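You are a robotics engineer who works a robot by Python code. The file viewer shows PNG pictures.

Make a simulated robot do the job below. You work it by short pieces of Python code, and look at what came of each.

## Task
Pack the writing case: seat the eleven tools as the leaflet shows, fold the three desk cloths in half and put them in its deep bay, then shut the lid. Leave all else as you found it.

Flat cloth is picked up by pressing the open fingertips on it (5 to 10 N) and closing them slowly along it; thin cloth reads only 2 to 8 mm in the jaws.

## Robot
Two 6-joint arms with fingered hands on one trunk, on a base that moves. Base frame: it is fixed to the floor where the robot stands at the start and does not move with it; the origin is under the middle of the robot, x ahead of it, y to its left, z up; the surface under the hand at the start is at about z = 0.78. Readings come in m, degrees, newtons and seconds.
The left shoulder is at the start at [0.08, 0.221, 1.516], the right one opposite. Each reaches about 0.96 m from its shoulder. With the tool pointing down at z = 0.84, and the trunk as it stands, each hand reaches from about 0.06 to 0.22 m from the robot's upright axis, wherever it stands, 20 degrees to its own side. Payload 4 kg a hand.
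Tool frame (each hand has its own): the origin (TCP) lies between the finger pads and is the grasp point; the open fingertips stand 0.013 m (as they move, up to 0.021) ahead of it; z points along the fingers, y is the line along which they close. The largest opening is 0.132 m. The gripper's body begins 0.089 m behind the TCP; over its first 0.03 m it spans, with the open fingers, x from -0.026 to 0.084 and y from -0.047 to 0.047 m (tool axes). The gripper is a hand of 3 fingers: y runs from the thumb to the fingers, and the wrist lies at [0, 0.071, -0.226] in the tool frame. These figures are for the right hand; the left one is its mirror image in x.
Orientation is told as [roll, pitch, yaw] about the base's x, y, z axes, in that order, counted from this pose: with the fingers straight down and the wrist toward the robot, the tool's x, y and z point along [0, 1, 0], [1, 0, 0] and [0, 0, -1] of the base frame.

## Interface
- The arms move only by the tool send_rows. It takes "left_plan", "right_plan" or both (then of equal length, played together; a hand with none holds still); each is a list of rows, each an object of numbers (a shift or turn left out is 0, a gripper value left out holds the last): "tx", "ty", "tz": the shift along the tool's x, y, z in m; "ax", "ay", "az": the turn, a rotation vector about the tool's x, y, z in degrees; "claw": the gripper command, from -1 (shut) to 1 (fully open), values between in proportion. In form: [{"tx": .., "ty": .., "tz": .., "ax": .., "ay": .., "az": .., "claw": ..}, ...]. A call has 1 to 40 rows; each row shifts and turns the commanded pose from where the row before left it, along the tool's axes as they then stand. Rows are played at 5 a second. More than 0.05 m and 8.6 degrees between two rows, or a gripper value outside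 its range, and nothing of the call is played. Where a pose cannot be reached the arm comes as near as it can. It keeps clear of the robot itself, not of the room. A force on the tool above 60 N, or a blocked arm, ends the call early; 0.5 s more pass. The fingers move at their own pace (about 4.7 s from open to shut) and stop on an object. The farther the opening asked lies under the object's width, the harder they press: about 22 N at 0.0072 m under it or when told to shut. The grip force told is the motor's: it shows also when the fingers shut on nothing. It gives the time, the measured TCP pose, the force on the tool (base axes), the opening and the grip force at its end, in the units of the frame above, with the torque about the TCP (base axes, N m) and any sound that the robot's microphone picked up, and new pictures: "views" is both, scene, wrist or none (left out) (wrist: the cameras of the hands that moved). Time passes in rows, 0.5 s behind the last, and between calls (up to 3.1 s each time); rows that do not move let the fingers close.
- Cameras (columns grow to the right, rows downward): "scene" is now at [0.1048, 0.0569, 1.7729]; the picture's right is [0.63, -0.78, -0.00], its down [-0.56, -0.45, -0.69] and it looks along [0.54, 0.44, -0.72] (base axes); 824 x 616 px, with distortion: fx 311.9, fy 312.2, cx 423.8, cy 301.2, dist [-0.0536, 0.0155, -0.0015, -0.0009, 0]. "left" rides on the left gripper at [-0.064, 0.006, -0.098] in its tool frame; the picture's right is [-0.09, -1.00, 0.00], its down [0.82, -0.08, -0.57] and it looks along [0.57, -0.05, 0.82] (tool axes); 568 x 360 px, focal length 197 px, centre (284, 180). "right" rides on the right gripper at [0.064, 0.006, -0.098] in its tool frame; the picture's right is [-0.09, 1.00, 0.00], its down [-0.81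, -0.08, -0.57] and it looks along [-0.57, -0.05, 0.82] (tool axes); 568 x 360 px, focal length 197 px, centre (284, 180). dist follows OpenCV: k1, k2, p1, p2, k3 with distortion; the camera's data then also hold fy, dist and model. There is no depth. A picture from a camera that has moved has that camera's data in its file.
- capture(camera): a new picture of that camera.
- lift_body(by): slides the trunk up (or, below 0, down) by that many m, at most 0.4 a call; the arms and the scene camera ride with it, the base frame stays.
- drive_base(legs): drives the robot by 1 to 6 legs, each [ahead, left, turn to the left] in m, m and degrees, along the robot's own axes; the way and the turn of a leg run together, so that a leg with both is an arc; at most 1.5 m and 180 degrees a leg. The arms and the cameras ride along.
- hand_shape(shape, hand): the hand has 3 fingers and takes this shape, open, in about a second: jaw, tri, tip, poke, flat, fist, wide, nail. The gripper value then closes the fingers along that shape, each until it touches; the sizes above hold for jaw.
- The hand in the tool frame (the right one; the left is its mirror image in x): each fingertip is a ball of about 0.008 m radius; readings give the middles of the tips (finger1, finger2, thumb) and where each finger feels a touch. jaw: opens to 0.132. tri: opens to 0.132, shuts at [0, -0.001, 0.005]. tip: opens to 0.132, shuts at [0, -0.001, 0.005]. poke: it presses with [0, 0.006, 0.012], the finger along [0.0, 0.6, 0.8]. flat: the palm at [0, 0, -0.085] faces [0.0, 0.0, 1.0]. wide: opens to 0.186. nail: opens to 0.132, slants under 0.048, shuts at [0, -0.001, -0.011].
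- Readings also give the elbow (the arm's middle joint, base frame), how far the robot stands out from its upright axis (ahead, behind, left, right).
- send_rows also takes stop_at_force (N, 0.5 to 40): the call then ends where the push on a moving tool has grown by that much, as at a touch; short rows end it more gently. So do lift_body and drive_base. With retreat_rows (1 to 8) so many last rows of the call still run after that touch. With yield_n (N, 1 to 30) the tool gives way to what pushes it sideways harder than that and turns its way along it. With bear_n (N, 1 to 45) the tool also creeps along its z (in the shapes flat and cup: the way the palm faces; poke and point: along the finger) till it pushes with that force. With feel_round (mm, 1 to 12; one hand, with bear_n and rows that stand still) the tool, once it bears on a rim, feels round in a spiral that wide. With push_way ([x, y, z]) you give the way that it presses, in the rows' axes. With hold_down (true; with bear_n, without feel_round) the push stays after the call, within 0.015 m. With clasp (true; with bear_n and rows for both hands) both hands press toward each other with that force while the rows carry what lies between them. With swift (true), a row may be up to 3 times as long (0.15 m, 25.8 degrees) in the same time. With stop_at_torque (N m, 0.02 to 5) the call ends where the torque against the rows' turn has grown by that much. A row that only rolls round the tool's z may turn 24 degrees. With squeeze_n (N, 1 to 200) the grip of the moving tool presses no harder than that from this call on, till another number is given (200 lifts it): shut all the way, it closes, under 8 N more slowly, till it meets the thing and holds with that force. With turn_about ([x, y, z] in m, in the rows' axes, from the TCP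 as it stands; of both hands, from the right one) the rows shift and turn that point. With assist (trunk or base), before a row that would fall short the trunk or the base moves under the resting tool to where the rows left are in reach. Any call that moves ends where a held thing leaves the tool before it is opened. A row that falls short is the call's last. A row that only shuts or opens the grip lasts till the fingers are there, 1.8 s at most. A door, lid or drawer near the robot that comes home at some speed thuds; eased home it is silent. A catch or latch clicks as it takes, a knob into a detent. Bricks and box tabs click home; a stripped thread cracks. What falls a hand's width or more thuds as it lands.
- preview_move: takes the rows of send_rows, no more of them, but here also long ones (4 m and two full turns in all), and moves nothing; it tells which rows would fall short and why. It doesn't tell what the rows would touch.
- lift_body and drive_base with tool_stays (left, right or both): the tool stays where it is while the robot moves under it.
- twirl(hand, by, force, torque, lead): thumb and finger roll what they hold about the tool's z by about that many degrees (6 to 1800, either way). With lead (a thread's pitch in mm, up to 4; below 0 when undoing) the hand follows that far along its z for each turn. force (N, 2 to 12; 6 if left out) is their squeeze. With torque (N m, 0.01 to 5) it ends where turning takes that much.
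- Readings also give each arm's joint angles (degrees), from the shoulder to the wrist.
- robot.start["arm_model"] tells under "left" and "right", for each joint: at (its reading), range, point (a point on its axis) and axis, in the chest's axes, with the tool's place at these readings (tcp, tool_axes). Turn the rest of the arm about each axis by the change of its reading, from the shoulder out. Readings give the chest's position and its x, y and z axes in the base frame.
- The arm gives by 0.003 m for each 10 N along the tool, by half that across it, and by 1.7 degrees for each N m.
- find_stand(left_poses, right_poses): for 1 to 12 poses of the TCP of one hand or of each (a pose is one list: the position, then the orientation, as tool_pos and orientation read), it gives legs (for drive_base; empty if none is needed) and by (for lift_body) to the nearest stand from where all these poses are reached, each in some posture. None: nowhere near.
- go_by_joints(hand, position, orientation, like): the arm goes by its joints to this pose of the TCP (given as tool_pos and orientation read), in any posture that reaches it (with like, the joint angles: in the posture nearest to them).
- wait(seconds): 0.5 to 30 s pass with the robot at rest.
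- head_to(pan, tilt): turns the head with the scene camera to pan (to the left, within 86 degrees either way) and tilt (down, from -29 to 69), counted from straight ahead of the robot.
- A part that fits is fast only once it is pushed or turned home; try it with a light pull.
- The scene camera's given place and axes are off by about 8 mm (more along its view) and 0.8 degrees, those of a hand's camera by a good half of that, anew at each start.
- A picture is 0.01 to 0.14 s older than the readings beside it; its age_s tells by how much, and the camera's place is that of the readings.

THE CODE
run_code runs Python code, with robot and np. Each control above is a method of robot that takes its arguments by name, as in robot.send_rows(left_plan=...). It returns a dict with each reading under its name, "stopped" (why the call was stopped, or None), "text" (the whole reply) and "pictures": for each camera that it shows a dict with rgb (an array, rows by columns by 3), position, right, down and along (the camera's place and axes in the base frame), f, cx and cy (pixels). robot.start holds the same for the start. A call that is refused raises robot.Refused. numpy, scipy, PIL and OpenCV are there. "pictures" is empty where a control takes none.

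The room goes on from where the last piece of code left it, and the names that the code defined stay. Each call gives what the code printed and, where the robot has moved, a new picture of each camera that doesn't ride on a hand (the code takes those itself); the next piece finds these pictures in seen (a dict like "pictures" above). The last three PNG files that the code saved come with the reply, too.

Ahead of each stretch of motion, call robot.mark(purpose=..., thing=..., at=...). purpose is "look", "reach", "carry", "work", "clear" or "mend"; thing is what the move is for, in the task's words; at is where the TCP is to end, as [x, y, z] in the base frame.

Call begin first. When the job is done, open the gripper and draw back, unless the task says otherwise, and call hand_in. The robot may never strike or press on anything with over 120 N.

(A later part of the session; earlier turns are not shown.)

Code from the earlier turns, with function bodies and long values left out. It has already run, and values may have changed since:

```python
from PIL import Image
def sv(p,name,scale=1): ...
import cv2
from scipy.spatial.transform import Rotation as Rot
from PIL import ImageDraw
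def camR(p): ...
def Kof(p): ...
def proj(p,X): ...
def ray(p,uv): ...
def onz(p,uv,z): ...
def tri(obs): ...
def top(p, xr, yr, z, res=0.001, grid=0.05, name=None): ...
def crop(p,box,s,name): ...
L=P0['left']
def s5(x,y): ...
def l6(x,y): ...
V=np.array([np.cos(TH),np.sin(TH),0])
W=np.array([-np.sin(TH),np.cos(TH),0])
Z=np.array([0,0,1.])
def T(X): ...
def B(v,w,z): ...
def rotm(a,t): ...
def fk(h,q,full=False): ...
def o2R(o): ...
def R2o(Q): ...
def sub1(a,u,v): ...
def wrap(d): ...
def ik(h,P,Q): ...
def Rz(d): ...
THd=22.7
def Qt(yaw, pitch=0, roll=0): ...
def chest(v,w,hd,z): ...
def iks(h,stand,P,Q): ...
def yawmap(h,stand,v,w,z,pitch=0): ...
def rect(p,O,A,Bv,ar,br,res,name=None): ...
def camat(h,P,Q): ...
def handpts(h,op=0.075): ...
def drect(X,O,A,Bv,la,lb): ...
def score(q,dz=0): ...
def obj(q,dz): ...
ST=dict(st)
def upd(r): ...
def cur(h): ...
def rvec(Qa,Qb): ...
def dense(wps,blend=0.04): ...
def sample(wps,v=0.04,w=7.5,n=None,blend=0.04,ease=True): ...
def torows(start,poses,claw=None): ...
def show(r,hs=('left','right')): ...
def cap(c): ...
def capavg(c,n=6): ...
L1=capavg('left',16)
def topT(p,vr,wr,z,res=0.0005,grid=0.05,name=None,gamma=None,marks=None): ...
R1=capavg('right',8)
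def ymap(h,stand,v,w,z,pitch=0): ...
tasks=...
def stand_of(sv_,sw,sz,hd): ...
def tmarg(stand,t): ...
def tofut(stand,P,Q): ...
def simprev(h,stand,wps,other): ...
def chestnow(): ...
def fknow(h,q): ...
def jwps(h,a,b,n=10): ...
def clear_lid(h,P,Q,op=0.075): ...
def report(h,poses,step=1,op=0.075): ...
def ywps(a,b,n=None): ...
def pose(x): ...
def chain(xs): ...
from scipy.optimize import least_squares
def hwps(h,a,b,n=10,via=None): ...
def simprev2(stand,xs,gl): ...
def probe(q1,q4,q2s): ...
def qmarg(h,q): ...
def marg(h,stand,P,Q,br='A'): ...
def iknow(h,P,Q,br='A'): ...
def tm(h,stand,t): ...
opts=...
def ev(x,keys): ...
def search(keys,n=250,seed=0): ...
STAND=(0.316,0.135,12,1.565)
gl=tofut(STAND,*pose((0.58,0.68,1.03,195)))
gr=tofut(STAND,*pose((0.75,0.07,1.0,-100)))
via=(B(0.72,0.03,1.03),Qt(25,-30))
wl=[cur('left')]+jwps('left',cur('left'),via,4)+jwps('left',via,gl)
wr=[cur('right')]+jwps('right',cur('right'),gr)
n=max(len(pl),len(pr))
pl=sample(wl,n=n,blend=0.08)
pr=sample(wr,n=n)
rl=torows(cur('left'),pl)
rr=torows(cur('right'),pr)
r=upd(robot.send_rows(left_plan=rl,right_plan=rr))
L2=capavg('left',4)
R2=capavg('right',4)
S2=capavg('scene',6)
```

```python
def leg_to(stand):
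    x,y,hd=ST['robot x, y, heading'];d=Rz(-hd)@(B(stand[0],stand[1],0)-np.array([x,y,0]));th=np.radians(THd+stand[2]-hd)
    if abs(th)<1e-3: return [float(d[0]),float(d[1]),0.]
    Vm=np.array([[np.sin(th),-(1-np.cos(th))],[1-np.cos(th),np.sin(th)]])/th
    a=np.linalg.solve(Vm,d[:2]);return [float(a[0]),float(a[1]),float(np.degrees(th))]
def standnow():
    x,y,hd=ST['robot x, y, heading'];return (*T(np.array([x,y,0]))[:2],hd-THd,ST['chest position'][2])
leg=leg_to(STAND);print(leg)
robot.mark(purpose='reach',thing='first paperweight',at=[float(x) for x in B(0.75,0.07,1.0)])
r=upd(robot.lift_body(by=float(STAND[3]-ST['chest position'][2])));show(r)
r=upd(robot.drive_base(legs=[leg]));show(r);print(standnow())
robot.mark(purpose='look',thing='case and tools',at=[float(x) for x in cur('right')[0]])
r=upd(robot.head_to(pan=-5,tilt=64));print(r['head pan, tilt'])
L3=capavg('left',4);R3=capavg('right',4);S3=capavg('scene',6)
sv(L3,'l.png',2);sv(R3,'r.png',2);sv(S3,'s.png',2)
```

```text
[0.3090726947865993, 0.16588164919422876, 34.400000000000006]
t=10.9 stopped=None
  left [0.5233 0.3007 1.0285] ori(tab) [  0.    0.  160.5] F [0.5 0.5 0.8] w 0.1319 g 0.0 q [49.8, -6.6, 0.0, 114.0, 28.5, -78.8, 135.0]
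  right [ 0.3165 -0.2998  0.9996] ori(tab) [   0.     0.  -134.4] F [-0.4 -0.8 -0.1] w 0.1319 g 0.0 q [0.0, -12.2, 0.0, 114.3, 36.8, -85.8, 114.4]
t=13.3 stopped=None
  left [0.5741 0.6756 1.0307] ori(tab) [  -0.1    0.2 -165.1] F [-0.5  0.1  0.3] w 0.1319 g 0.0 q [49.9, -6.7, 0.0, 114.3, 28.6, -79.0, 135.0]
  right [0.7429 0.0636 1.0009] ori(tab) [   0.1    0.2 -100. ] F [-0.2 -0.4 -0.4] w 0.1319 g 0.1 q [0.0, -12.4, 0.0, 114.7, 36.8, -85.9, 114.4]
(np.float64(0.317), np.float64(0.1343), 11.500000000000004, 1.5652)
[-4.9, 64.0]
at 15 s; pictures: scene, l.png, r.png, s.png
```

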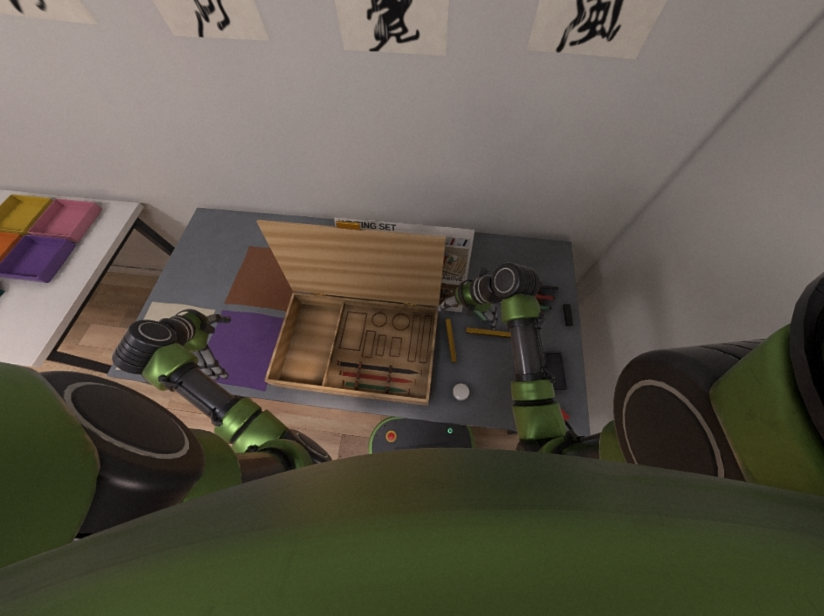

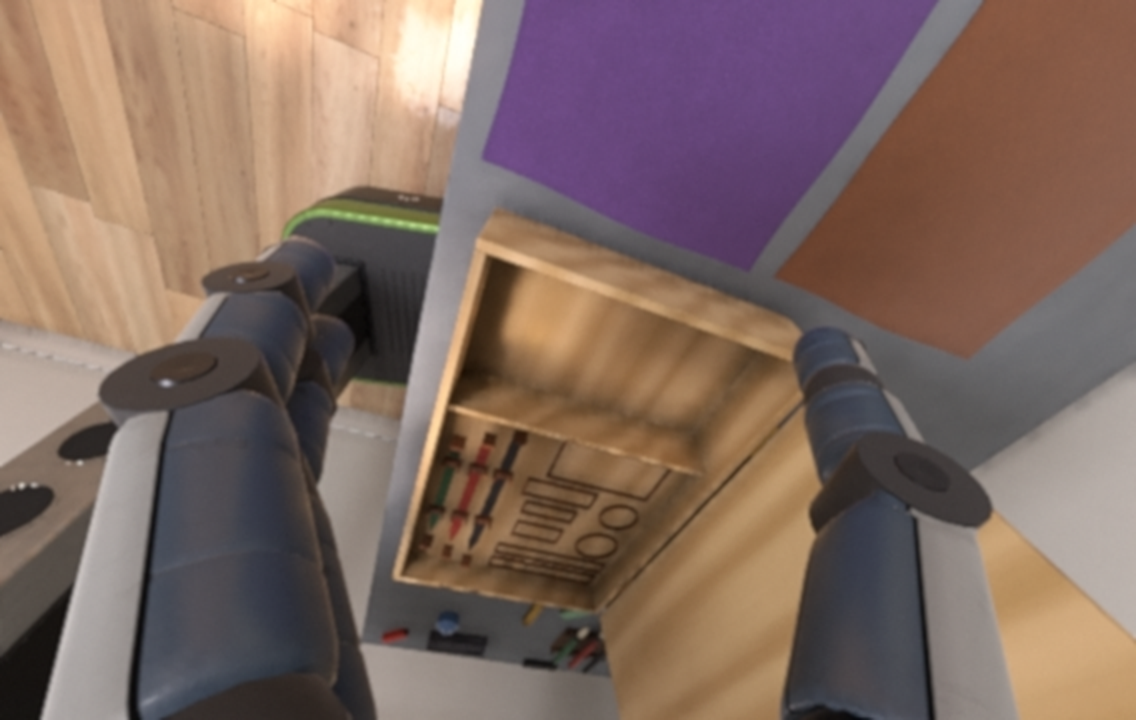

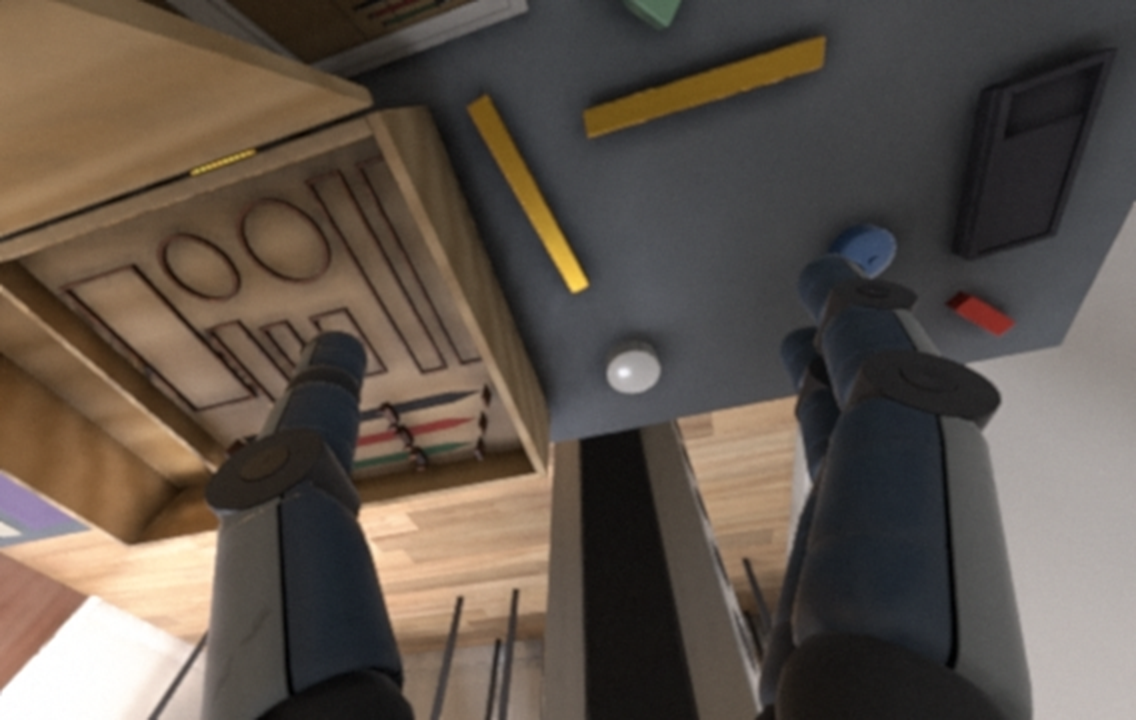

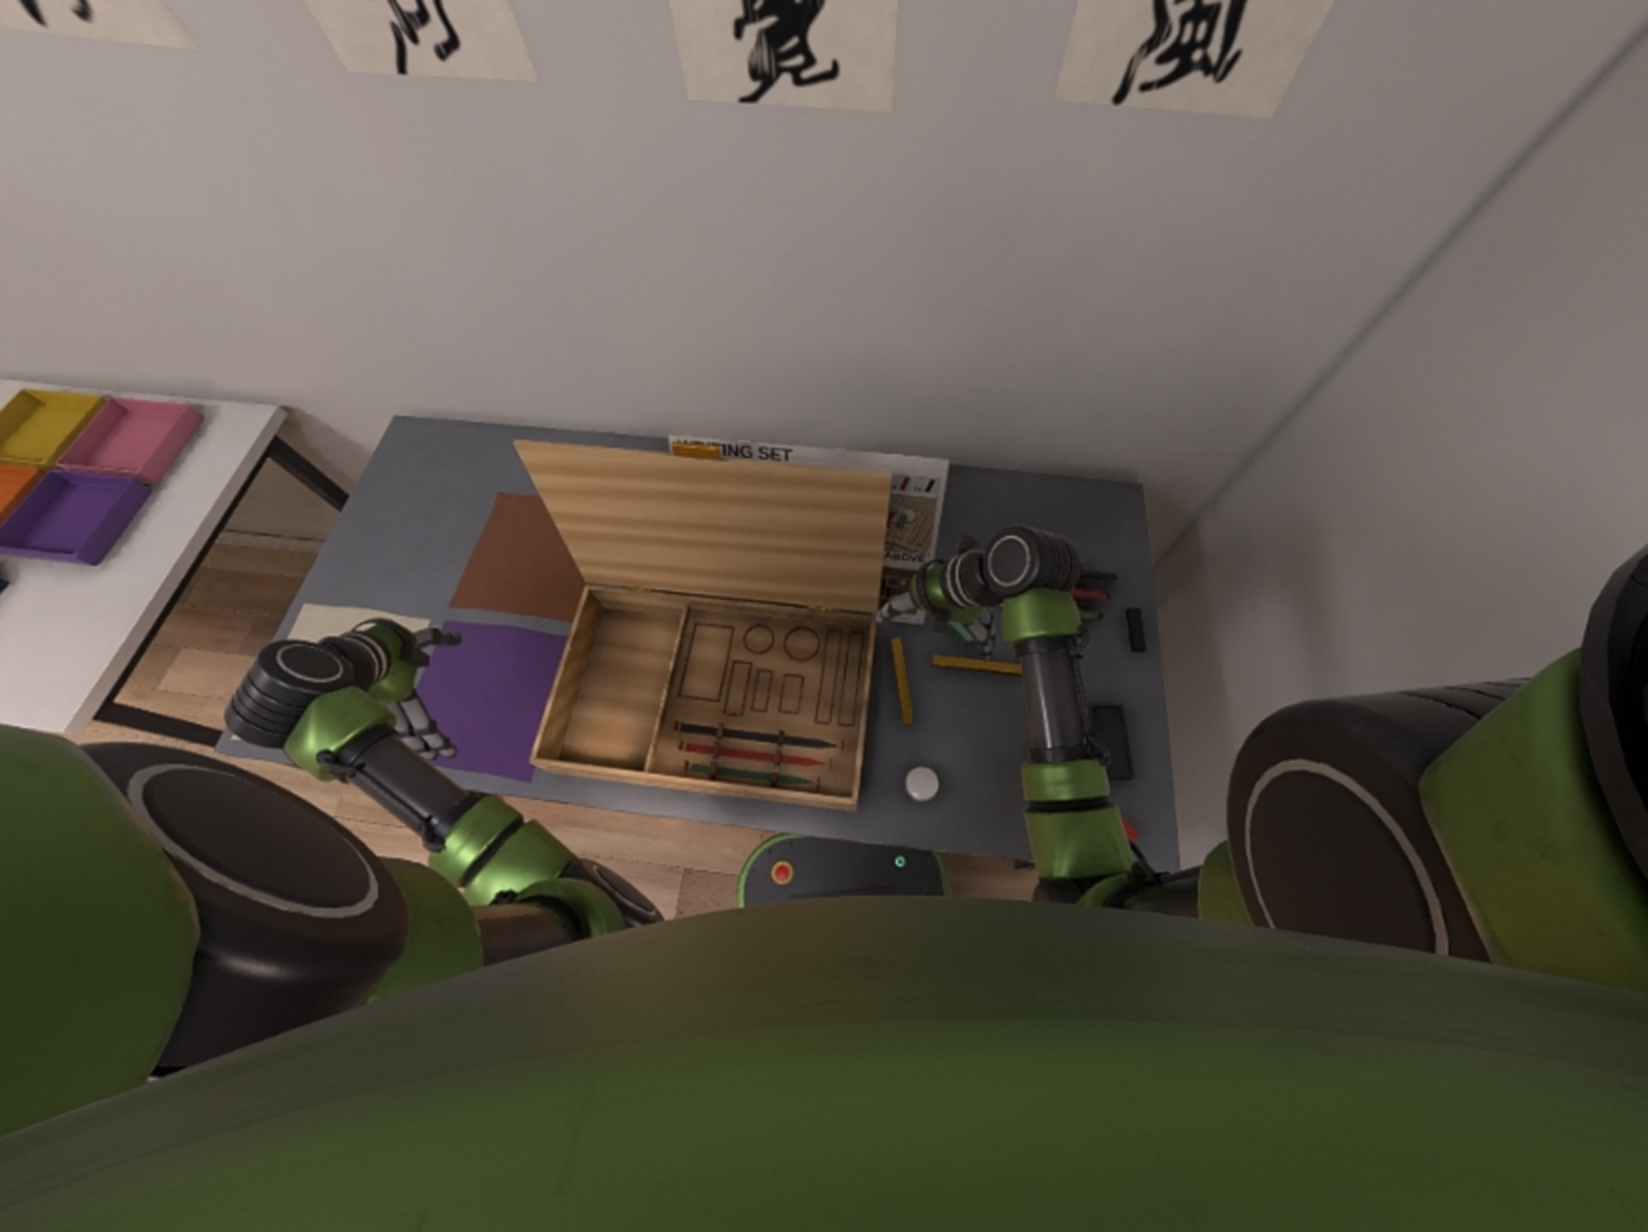

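```python
def zoom(p,box,s,name,gamma=None,pts=None,lines=None,tick=10):
    src=p['rgb']
    if gamma: src=(255*np.clip(p.get('avg',src)/gamma[0],0,1)**gamma[1]).astype('u1')
    im=Image.fromarray(src).crop(box);im=im.resize((int(im.width*s),int(im.height*s)),Image.BICUBIC);D=ImageDraw.Draw(im,'RGBA')
    def f(uv): return [((u-box[0])*s,(v-box[1])*s) for u,v in uv if np.isfinite(u)]
    for X in lines or []:
        xy=f(proj(p,X))
        if len(xy)>1: D.line(xy,fill=(0,255,255,170))
    if pts is not None:
        for x,y in f(proj(p,pts)): D.line([(x-5,y),(x+5,y)],fill=(255,0,255,255));D.line([(x,y-5),(x,y+5)],fill=(255,0,255,255))
    if name: im.save(name)
    return im
zoom(R3,(0,0,320,280),4,'r.png',gamma=(220,0.8))
zoom(L2,(260,0,568,240),4,'l.png')
zoom(S3,(250,280,470,410),6,'s.png',gamma=(200,0.8))
```

```text
at 15 s; pictures: r.png, l.png, s.png
```

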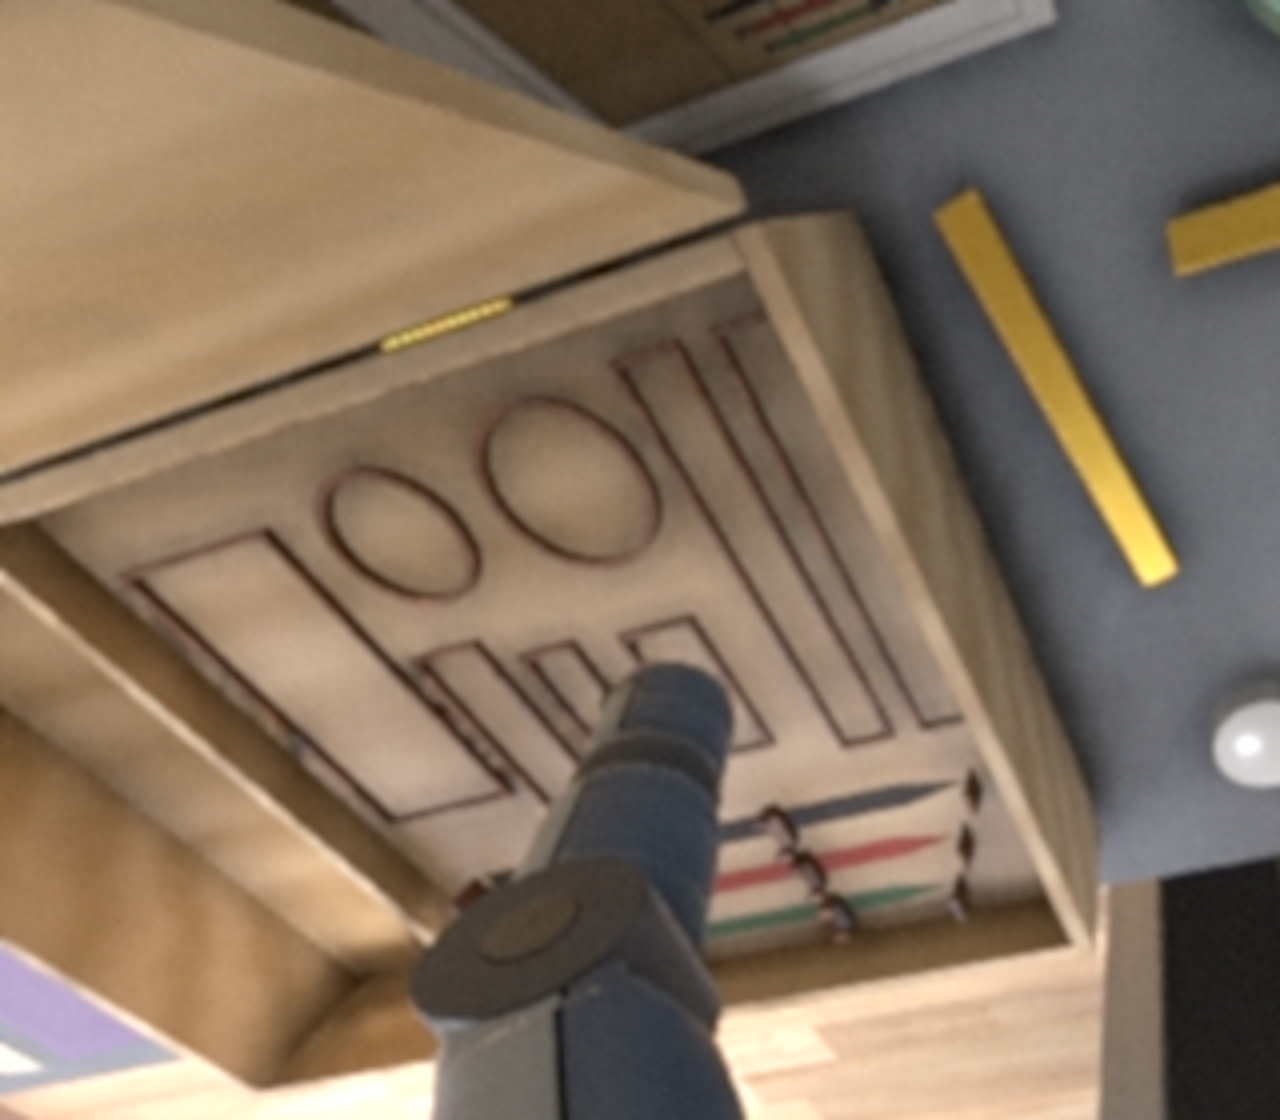

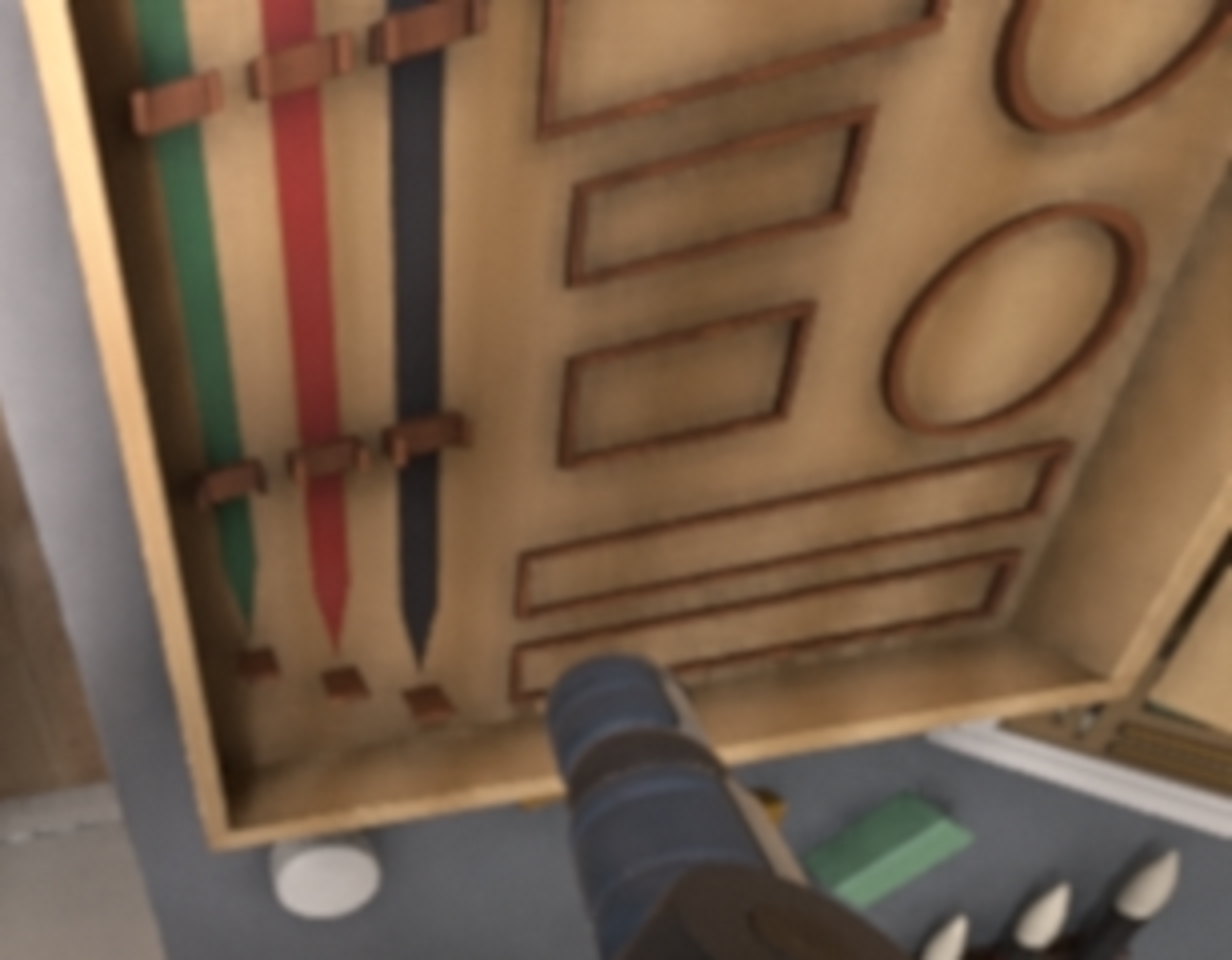

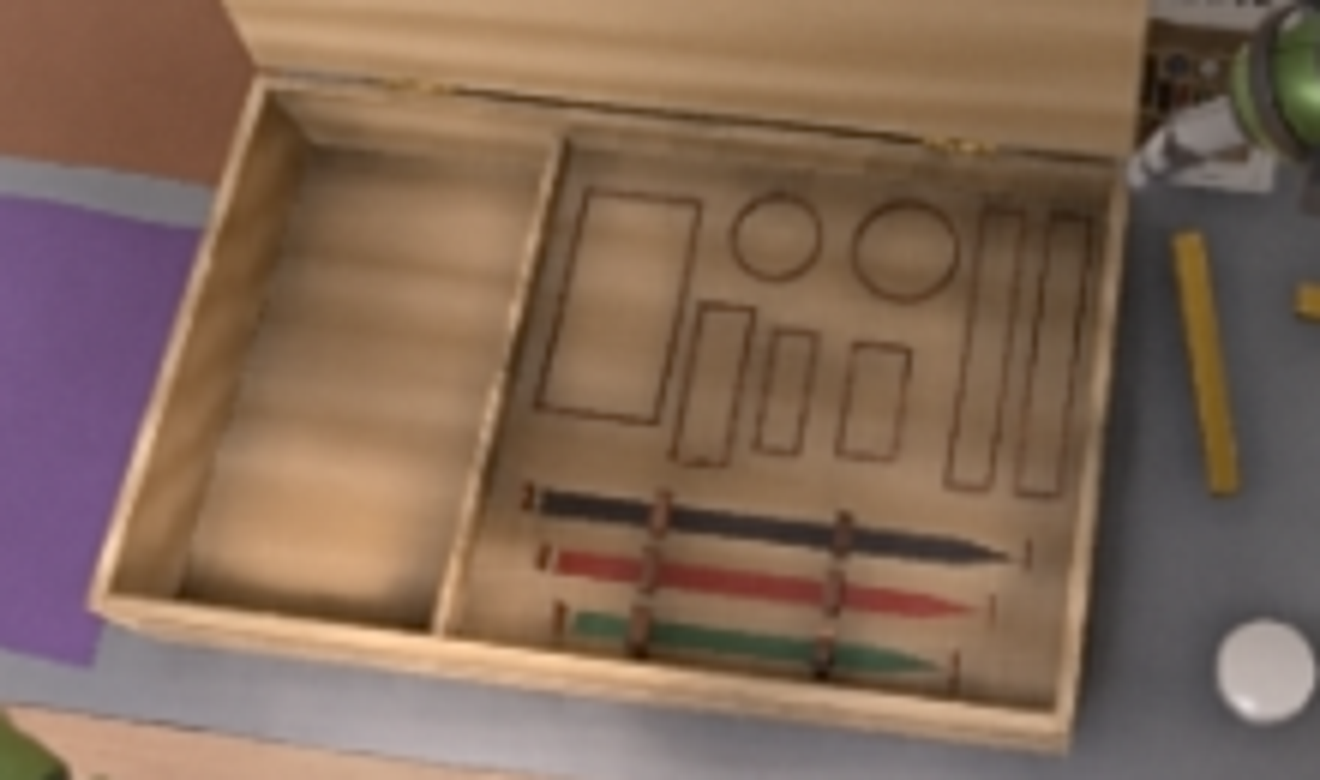

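```python
zoom(L3,(170,60,500,350),4,'l.png',gamma=(220,0.8))
zoom(R3,(270,0,568,240),4,'r.png',gamma=(200,0.65))
zoom(L,(100,0,440,360),3.5,'s.png',gamma=(200,0.75))
```

```text
at 15 s; pictures: l.png, r.png, s.png
```

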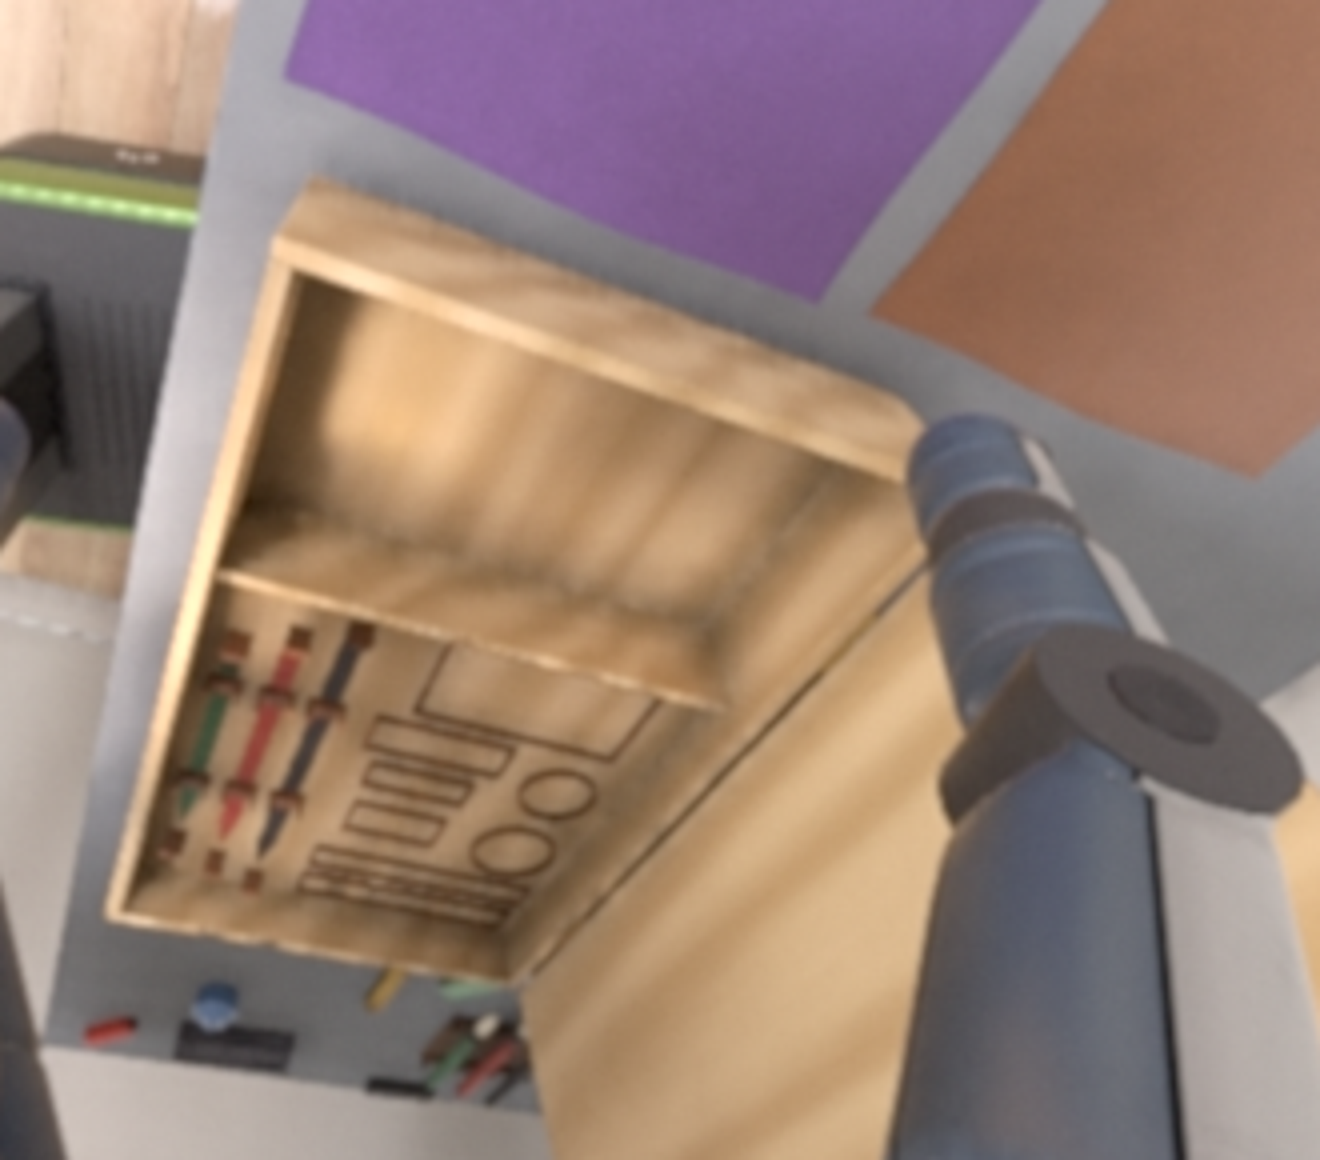

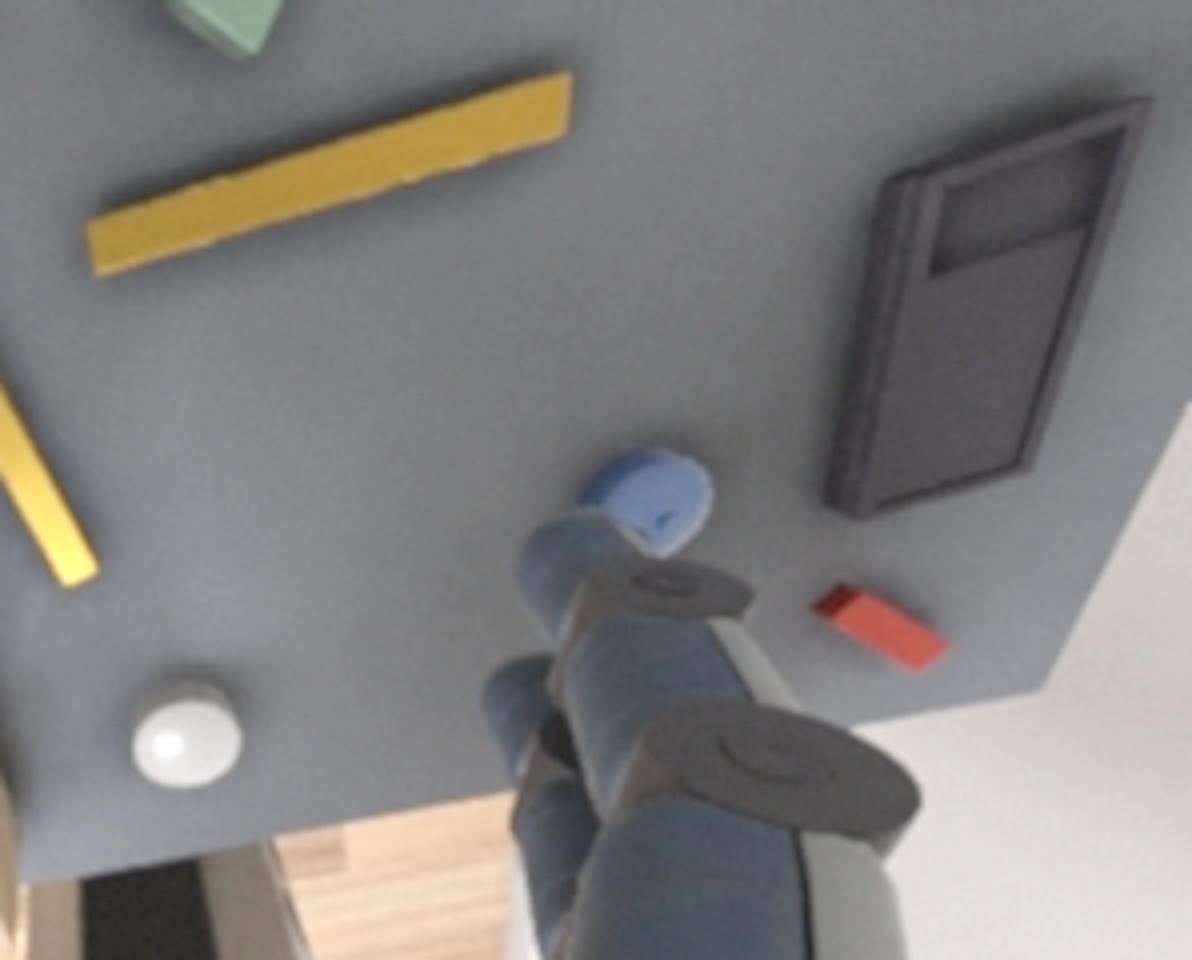

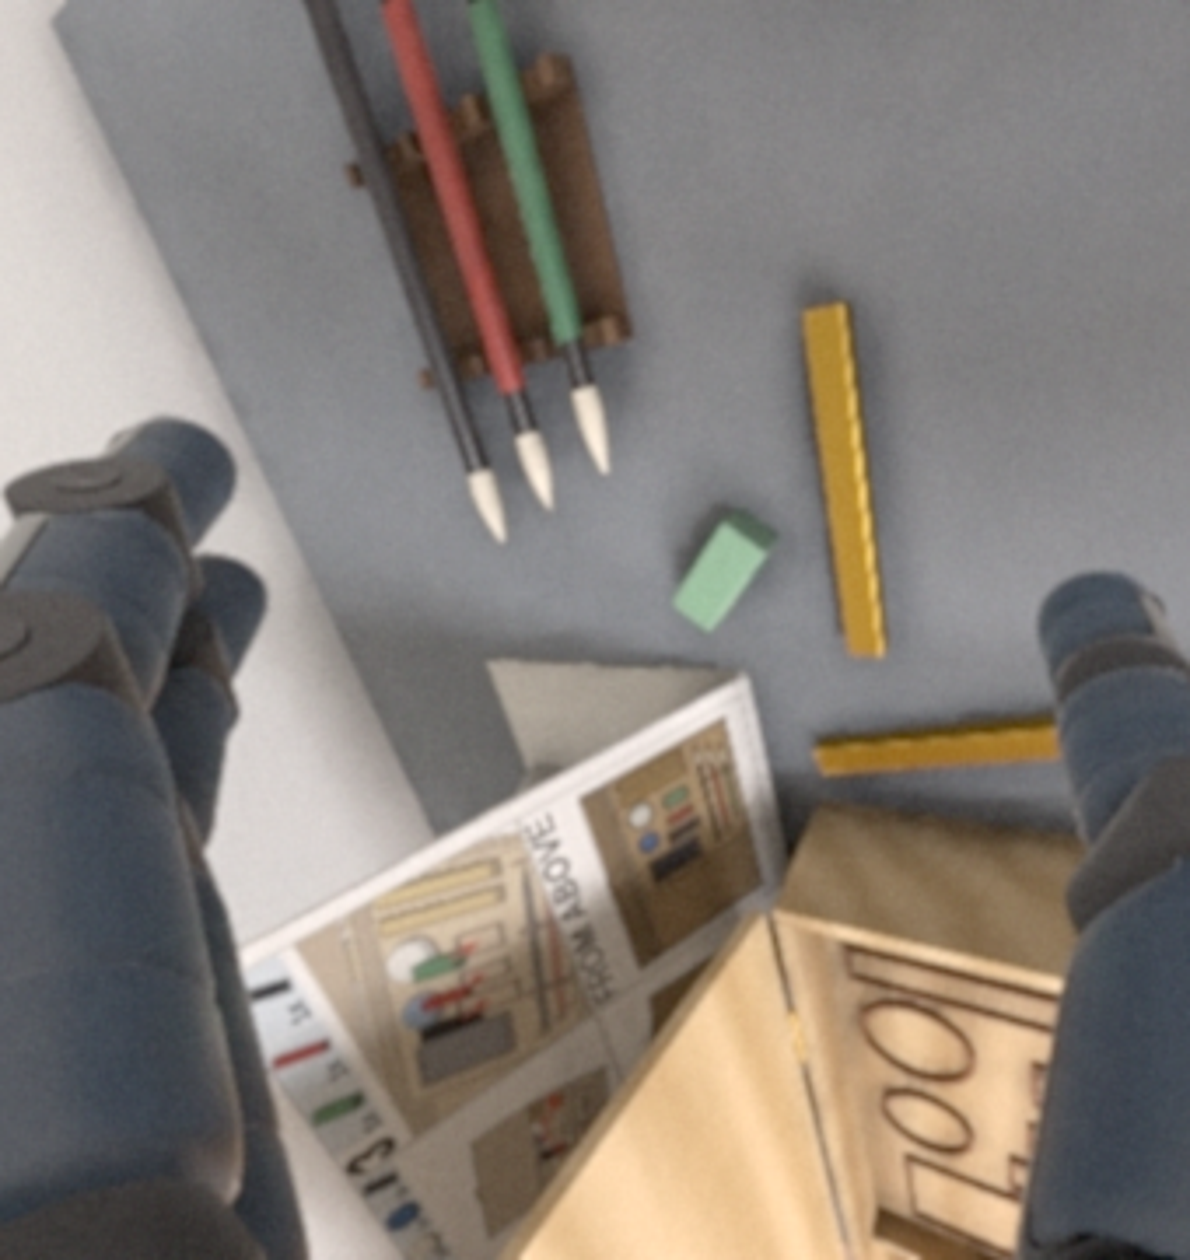

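```python
IM=dict(S2=S2,S3=S3,L0=L,L1=L1,L2=L2,L3=L3,R0=R1,R3=R3)
OBS=[]
def add(im,box,s,**kw):
    for k,(x,y) in kw.items(): OBS.append((im,k,np.array([box[0]+x/s,box[1]+y/s])))
add('R3',(0,0),4,stFL=(130,578),stFR=(268,534),stNR=(510,790),stNL=(394,820),bkFL=(420,662),bkFR=(476,644),rdFL=(526,658),rdFR=(574,647),gnFL=(628,637),gnFR=(692,619),gnNR=(770,746),
 bLFL=(620,366),bLFR=(676,343),bLNR=(890,735),bLNL=(844,744),bRFL=(721,328),bRNL=(924,726),tipK=(965,783),tipR=(950,838),tipG=(940,887),cFRt=(757,222),cNRt=(1092,952),cFRb=(856,210),hingeR=(446,325),leafBR=(1056,20),
 b2FL=(934,214),b2FR=(973,188),b2NR=(1180,572),b2NL=(1146,590),purNR=(180,1058))
add('R3',(270,0),4,tabNR=(1040,690),b1FL=(87,222),b1NL=(96,279),b1FR=(571,72),b1NR=(567,132),white=(187,742),isFR=(1151,97),isNR=(1031,470),isNL=(862,518),isFL=(910,177))
add('L2',(260,0),4,bkNR=(543,131),bkFR=(941,17),rdNL=(578,189),rdNR=(571,281),rdFR=(845,211),rdFL=(869,112),gnNL=(572,361),gnNR=(565,461),gnFR=(786,411),gnFL=(807,308),
 bLNL=(525,556),bLNR=(521,612),bLFR=(1041,506),bLFL=(1067,446),bRNL=(518,651),bRNR=(515,699),bRFR=(995,606),bRFL=(1013,554),tipK=(420,672),tipR=(336,657),tipG=(248,637),cNRt=(213,850),white=(326,880),rK=(1178,848),rR=(1068,882),rG=(965,913),leafBR=(925,738))
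add('L2',(0,0),2,tabNR=(641,605))
add('S3',(250,280),6,stFL=(587,191),stFR=(700,203),stNR=(657,422),stNL=(538,408),bkFL=(701,304),bkFR=(753,309),bkNR=(727,465),bkNL=(673,459),rdFL=(774,331),rdFR=(817,334),rdNR=(799,453),rdNL=(755,449),
 gnFL=(853,343),gnFR=(910,349),gnNR=(895,461),gnNL=(837,455),bLFL=(985,208),bLFR=(1024,211),bLNR=(991,491),bLNL=(948,487),bRFL=(1053,214),bRFR=(1091,217),bRNR=(1060,496),bRNL=(1017,493),tipK=(1015,557),tipR=(982,610),tipG=(942,667),
 cNRt=(1074,722),cNLt=(88,605),cFLt=(256,74),cFRt=(1130,160),hingeR=(958,147),b2FL=(1173,234),b2FR=(1200,232),b2NR=(1239,492),b2NL=(1211,495),white=(1266,670),leafBR=(1271,192),purNR=(92,667))
add('S3',(0,0),2,tabFR=(1143,483),tabFL=(394,416),lidTL=(514,440),lidTR=(890,474),leafTR=(949,459))
add('L3',(170,60),4,stNR=(417,712),stFR=(612,758),bkNL=(381,719),bkNR=(368,746),bkFR=(497,775),bkFL=(514,749),rdNL=(372,763),rdNR=(364,786),rdFR=(462,804),rdFL=(474,783),gnNL=(357,804),gnNR=(348,830),gnFR=(428,844),gnFL=(442,820),bLNL=(318,853),
 tipK=(260,857),tipR=(224,840),cNLt=(274,236),cNRt=(107,918),purNR=(285,78),tabNR=(47,1045))
add('L0',(100,0),3.5,tabFR=(52,20),rK=(505,545),rR=(550,511),rG=(607,476),b1FR=(804,311),b1NR=(843,303),b1NL=(882,657),b1FL=(851,658),leafBR=(747,672),cFRb=(828,800),cFRt=(775,905),hingeR=(797,1037),b2FL=(825,777),b2FR=(815,752),stFR=(908,1160))
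add('S2',(230,210),4,bLFL=(758,485),bLFR=(782,489),bLNR=(735,630),bLNL=(711,625),bRNL=(752,634),bRNR=(776,639),gnFL=(670,545),gnFR=(699,551),gnNR=(681,607),gnNL=(651,600),tipK=(745,670),tipR=(712,695),rK=(1046,429),rR=(1054,463),rG=(1064,497),
 tabFR=(1363,350),tabNR=(1388,1030),tabFL=(141,121),white=(886,766),leafBR=(934,512),hingeR=(748,443),cFLt=(372,362),lidTL=(323,76),lidTR=(878,174),b2FL=(869,526),b2FR=(887,527),b2NR=(888,665),b2NL=(867,665),isFL=(1222,682),isFR=(1291,684),isNR=(1301,820),isNL=(1228,816),leafTR=(990,205))
add('R0',(0,0),2,tabNR=(611,430),isNR=(723,342),isFL=(851,206))
add('L1',(0,0),2.5,leafBR=(1226,346),leafTR=(515,251),rK=(1061,48),rR=(1188,17))
def corr(p,d,e=None):
    q=dict(p);Rc=camR(p)
    if e is not None: d=d+e
    q['position']=p['position']+Rc.T@d[:3]*1e-3
    Rn=Rot.from_rotvec(d[3:6],degrees=True).as_matrix()@Rc
    q['right'],q['down'],q['along']=Rn;return q
CN=['scene','left','right'];CAL={c:np.zeros(6) for c in CN}
def BA(perim=True,verbose=True,extra=None):
    names=sorted({k for _,k,_ in OBS if sum(o[1]==k for o in OBS)>1});ims=sorted({o[0] for o in OBS})
    ob=[o for o in OBS if o[1] in names]
    X0=np.array([tri([(corr(IM[i],CAL[IM[i]['cam']]),uv) for i,k2,uv in ob if k2==k])[0] for k in names])
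    idx={i:[j for j,o in enumerate(ob) if o[0]==i] for i in ims};pid=np.array([names.index(o[1]) for o in ob]);UV=np.array([o[2] for o in ob])
    sig={'scene':[6,6,10,.6,.6,.6],'left':[3,3,5,.35,.35,.35],'right':[3,3,5,.35,.35,.35]}
    def unp(x): return {c:x[6*i:6*i+6] for i,c in enumerate(CN)},x[18:18+6*len(ims)].reshape(-1,6),x[18+6*len(ims):].reshape(-1,3)*1e-3
    def res(x,raw=False):
        c,e,X=unp(x);r=np.zeros((len(ob),2))
        for j,i in enumerate(ims):
            if idx[i]: r[idx[i]]=proj(corr(IM[i],c[IM[i]['cam']],e[j]),X[pid[idx[i]]])-UV[idx[i]]
        if raw: return r
        rr=r/0.4;nr=np.linalg.norm(rr,axis=1,keepdims=True);rr=rr/(1+(nr/2.5)**2)**0.25
        return np.r_[rr.ravel(),np.concatenate([c[k]/sig[k] for k in CN]),(e/[.6,.6,.6,.08,.08,.08]).ravel()]
    s=least_squares(res,np.r_[np.concatenate([CAL[c] for c in CN]),np.zeros(6*len(ims)),X0.ravel()*1e3])
    c,e,X=unp(s.x);r=res(s.x,True);cov=np.sqrt(np.diag(np.linalg.inv(s.jac.T@s.jac)))
    if verbose:
        for i,k in enumerate(CN): print(k,c[k].round(2),'+-',cov[6*i:6*i+6].round(2))
        for j,i in enumerate(ims): print(i,e[j].round(2),'rms %.2f'%np.sqrt((r[idx[i]]**2).mean()))
        print([(o[0],o[1],a.round(1)) for o,a in zip(ob,r) if np.linalg.norm(a)>1.2])
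    return c,dict(zip(ims,e)),dict(zip(names,X))
c_,E,PT=BA()
CAL.update(c_)
for k,X in PT.items(): print(k,T(X))
```

```text
scene [-1.48  3.31 10.44  1.1  -0.21 -0.08] +- [3.15 3.59 2.62 0.2  0.17 0.13]
left [-2.07 -0.77  6.44  0.31 -0.07  0.44] +- [1.02 1.26 1.44 0.1  0.1  0.11]
right [-2.37 -0.87 -0.43 -0.1   0.23  0.29] +- [0.89 1.73 1.42 0.21 0.14 0.13]
L0 [-0.21 -0.29 -0.2  -0.01  0.01  0.03] rms 0.42
L1 [-0.14  0.18  0.1   0.03  0.01  0.  ] rms 0.10
L2 [0.01 0.09 0.17 0.03 0.   0.05] rms 0.20
L3 [ 0.26 -0.02  0.02 -0.03 -0.03 -0.06] rms 0.58
R0 [-0.17 -0.22 -0.06 -0.02  0.01  0.02] rms 0.19
R3 [ 0.08  0.18  0.06  0.02 -0.   -0.  ] rms 1.89
S2 [ 0.01 -0.03 -0.21 -0.02  0.03  0.04] rms 0.39
S3 [-0.03  0.06  0.25  0.03 -0.03 -0.04] rms 1.66
[('R3', 'tipG', array([1.3, 0.5])), ('R3', 'purNR', array([14.3,  8.6])), ('S3', 'cNRt', array([-0.7,  1. ])), ('S3', 'cFRt', array([-0.6,  1.4])), ('S3', 'purNR', array([-12.9,  -8.1])), ('L3', 'bLNL', array([ 0.3, -1.7])), ('L3', 'tipR', array([-0.8,  1.4])), ('S2', 'isNL', array([ 1.4, -0.7]))]
b1FL [0.792  0.0454 0.7908]
b1FR [ 0.7912 -0.1058  0.7887]
b1NL [0.776  0.0458 0.7907]
b1NR [ 0.776  -0.1054  0.7899]
b2FL [0.8144 0.119  0.7902]
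b2FR [0.8177 0.1038 0.7898]
b2NL [0.6661 0.0858 0.7919]
b2NR [0.6704 0.0699 0.7918]
bLFL [0.8021 0.2235 0.8286]
bLFR [0.8037 0.2032 0.8276]
bLNL [0.6466 0.2242 0.8286]
bLNR [0.6466 0.203  0.8284]
bRFL [0.8033 0.1867 0.8266]
bRFR [0.8052 0.1662 0.8264]
bRNL [0.6467 0.1874 0.8283]
bRNR [0.6475 0.1656 0.8275]
bkFL [0.728  0.3693 0.8289]
bkFR [0.7292 0.3408 0.8294]
bkNL [0.644  0.3688 0.8298]
bkNR [0.6436 0.3401 0.8276]
cFLt [0.8267 0.64   0.8505]
cFRb [0.8227 0.1481 0.7747]
cFRt [0.824  0.1495 0.8546]
cNLt [0.527  0.6343 0.8631]
cNRt [0.528  0.1482 0.8612]
gnFL [0.716  0.2825 0.8286]
gnFR [0.7169 0.2542 0.829 ]
gnNL [0.6551 0.2834 0.8294]
gnNR [0.6556 0.2543 0.8301]
hingeR [0.8248 0.2425 0.8598]
isFL [ 0.7345 -0.2145  0.7875]
isFR [ 0.7404 -0.268   0.7976]
isNL [ 0.6147 -0.2284  0.7928]
isNR [ 0.6218 -0.2807  0.7966]
leafBR [0.8509 0.0639 0.7814]
leafTR [1.0091 0.0662 1.0388]
lidTL [0.8884 0.6411 1.1485]
lidTR [0.8907 0.1507 1.1467]
purNR [0.5176 0.6779 0.8469]
rG [ 0.8963 -0.0545  0.7947]
rK [ 0.9763 -0.0248  0.796 ]
rR [ 0.9363 -0.0398  0.7955]
rdFL [0.7187 0.3258 0.8293]
rdFR [0.7188 0.3048 0.8296]
rdNL [0.6524 0.3259 0.8291]
rdNR [0.6528 0.3045 0.8297]
stFL [0.7865 0.4459 0.8294]
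stFR [0.7868 0.3815 0.8288]
stNL [0.6612 0.4452 0.8293]
stNR [0.6622 0.3811 0.8289]
tabFL [1.2135 1.227  0.759 ]
tabFR [ 1.2096 -0.3549  0.7722]
tabNR [ 0.4853 -0.3529  0.7749]
tipG [0.5546 0.2168 0.83  ]
tipK [0.6136 0.1844 0.8252]
tipR [0.5841 0.2009 0.8283]
white [0.5769 0.05   0.7967]
at 15 s; pictures: none, as the robot has not moved
```

```python
OBS=[o for o in OBS if not((o[0],o[1]) in (('R3','purNR'),('S3','cFRt'),('L3','bLNL'),('S2','isNL'),('S3','cNRt'),('R0','isFL')))]
c_,E,PT=BA();CAL.update(c_)
print({k:T(X).tolist() for k,X in PT.items()})
def C(p):
    if isinstance(p,str): return corr(IM[p],CAL[IM[p]['cam']],E.get(p))
    return corr(p,CAL[p['cam']])
def topT(p,vr,wr,z,res=0.0005,grid=0.05,name=None,gamma=None,marks=None):
    vs=np.arange(vr[1],vr[0],-res)-res/2;ws=np.arange(wr[1],wr[0],-res)-res/2
    VV,WW=np.meshgrid(vs,ws,indexing='ij')
    X=VV.ravel()[:,None]*V+WW.ravel()[:,None]*W+z*Z
    uv=np.nan_to_num(proj(p,X),nan=-10)-0.5
    src=p['rgb']
    if gamma: src=(255*np.clip(p.get('avg',src)/gamma[0],0,1)**gamma[1]).astype('u1')
    im=cv2.remap(src,uv[:,0].reshape(VV.shape).astype('f4'),uv[:,1].reshape(VV.shape).astype('f4'),cv2.INTER_CUBIC)
    I=Image.fromarray(im);D=ImageDraw.Draw(I,'RGBA')
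    if grid:
        for x in np.arange(np.ceil(vr[0]/grid-1e-6)*grid,vr[1],grid):
            r=(vr[1]-x)/res;D.line([(0,r),(I.width,r)],fill=(255,255,0,50));D.text((2,r),'%.2f'%x,fill=(255,255,0,255))
        for y in np.arange(np.ceil(wr[0]/grid-1e-6)*grid,wr[1],grid):
            c=(wr[1]-y)/res;D.line([(c,0),(c,I.height)],fill=(255,255,0,50));D.text((c,2),'%.2f'%y,fill=(255,255,0,255))
    for m in marks or []:
        m=np.atleast_2d(m);xy=[((wr[1]-a[1])/res,(vr[1]-a[0])/res) for a in m]
        if len(xy)==1: x,y=xy[0];D.line([(x-6,y),(x+6,y)],fill=(0,255,255,255));D.line([(x,y-6),(x,y+6)],fill=(0,255,255,255))
        else: D.line(xy,fill=(0,255,255,200))
    if name:I.save(name)
    return I
topT(C('L2'),(0.52,0.84),(0.13,0.40),0.828,0.00025,0.02,'l.png')
topT(C('R3'),(0.52,0.84),(0.13,0.48),0.828,0.0003,0.02,'r.png')
topT(C('S3'),(0.50,0.86),(0.12,0.66),0.828,0.0004,0.02,'s.png')
```

```text
scene [-3.95  5.25 13.19  1.   -0.35 -0.06] +- [3.11 3.57 2.6  0.2  0.16 0.13]
left [-1.41 -0.33  5.92  0.34  0.    0.46] +- [1.02 1.28 1.45 0.1  0.1  0.11]
right [-2.62 -0.   -0.58 -0.11  0.23  0.11] +- [0.91 1.78 1.43 0.22 0.14 0.14]
L0 [-0.17 -0.32  0.04 -0.03  0.02  0.02] rms 0.41
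L1 [-0.1   0.16  0.07  0.02  0.    0.01] rms 0.10
L2 [0.11 0.11 0.13 0.05 0.   0.03] rms 0.20
L3 [ 0.11  0.03 -0.16 -0.02 -0.02 -0.03] rms 0.52
R0 [-0.18 -0.22  0.04 -0.03  0.02 -0.  ] rms 0.15
R3 [ 0.07  0.22 -0.04  0.02 -0.01  0.01] rms 0.32
S2 [-0.04 -0.01 -0.16 -0.01  0.03  0.03] rms 0.34
S3 [-0.    0.06  0.21  0.03 -0.04 -0.03] rms 0.25
[('R3', 'tipG', array([1.4, 0.5])), ('L3', 'tipR', array([-0.7,  1.3])), ('L0', 'cFRb', array([-1. , -0.7]))]
{'b1FL': [0.7914, 0.0453, 0.792], 'b1FR': [0.7902, -0.1054, 0.7907], 'b1NL': [0.7754, 0.0457, 0.7918], 'b1NR': [0.7752, -0.105, 0.7918], 'b2FL': [0.8139, 0.1188, 0.7913], 'b2FR': [0.8172, 0.1035, 0.7909], 'b2NL': [0.6661, 0.086, 0.7936], 'b2NR': [0.6703, 0.0701, 0.7935], 'bLFL': [0.802, 0.2231, 0.8295], 'bLFR': [0.8035, 0.2029, 0.8285], 'bLNL': [0.6468, 0.2241, 0.8292], 'bLNR': [0.6467, 0.2029, 0.8296], 'bRFL': [0.8031, 0.1865, 0.8275], 'bRFR': [0.805, 0.166, 0.8273], 'bRNL': [0.6468, 0.1874, 0.8295], 'bRNR': [0.6476, 0.1655, 0.8287], 'bkFL': [0.7283, 0.3686, 0.8297], 'bkFR': [0.7294, 0.3403, 0.8302], 'bkNL': [0.6443, 0.3679, 0.8304], 'bkNR': [0.6439, 0.3396, 0.8286], 'cFLt': [0.8256, 0.637, 0.8526], 'cFRb': [0.8223, 0.1478, 0.7757], 'cFRt': [0.8236, 0.1499, 0.8544], 'cNLt': [0.5271, 0.6332, 0.8616], 'cNRt': [0.5281, 0.1487, 0.8626], 'gnFL': [0.7162, 0.2821, 0.8295], 'gnFR': [0.717, 0.2538, 0.8299], 'gnNL': [0.6553, 0.283, 0.8304], 'gnNR': [0.6557, 0.254, 0.8311], 'hingeR': [0.8246, 0.2422, 0.8604], 'isFL': [0.7338, -0.2125, 0.7907], 'isFR': [0.7394, -0.2666, 0.8002], 'isNR': [0.621, -0.2793, 0.7991], 'leafBR': [0.8503, 0.0638, 0.7826], 'leafTR': [1.0087, 0.0663, 1.0386], 'lidTL': [0.8858, 0.6381, 1.1496], 'lidTR': [0.89, 0.1512, 1.1463], 'purNR': [0.5081, 0.6634, 0.7791], 'rG': [0.8955, -0.0542, 0.7958], 'rK': [0.9753, -0.0246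, 0.7971], 'rR': [0.9355, -0.0396, 0.7965], 'rdFL': [0.7189, 0.3254, 0.8301], 'rdFR': [0.719, 0.3043, 0.8305], 'rdNL': [0.6526, 0.3254, 0.8301], 'rdNR': [0.653, 0.3041, 0.8308], 'stFL': [0.7868, 0.4448, 0.8301], 'stFR': [0.7869, 0.3809, 0.8295], 'stNL': [0.6619, 0.4441, 0.8302], 'stNR': [0.6626, 0.3804, 0.8297], 'tabFL': [1.207, 1.2152, 0.7659], 'tabFR': [1.21, -0.3551, 0.7725], 'tabNR': [0.4852, -0.3507, 0.7777], 'tipG': [0.555, 0.2166, 0.8312], 'tipK': [0.6137, 0.1843, 0.8265], 'tipR': [0.5844, 0.2008, 0.8295], 'white': [0.577, 0.0504, 0.7983]}
at 15 s; pictures: l.png, r.png, s.png
```

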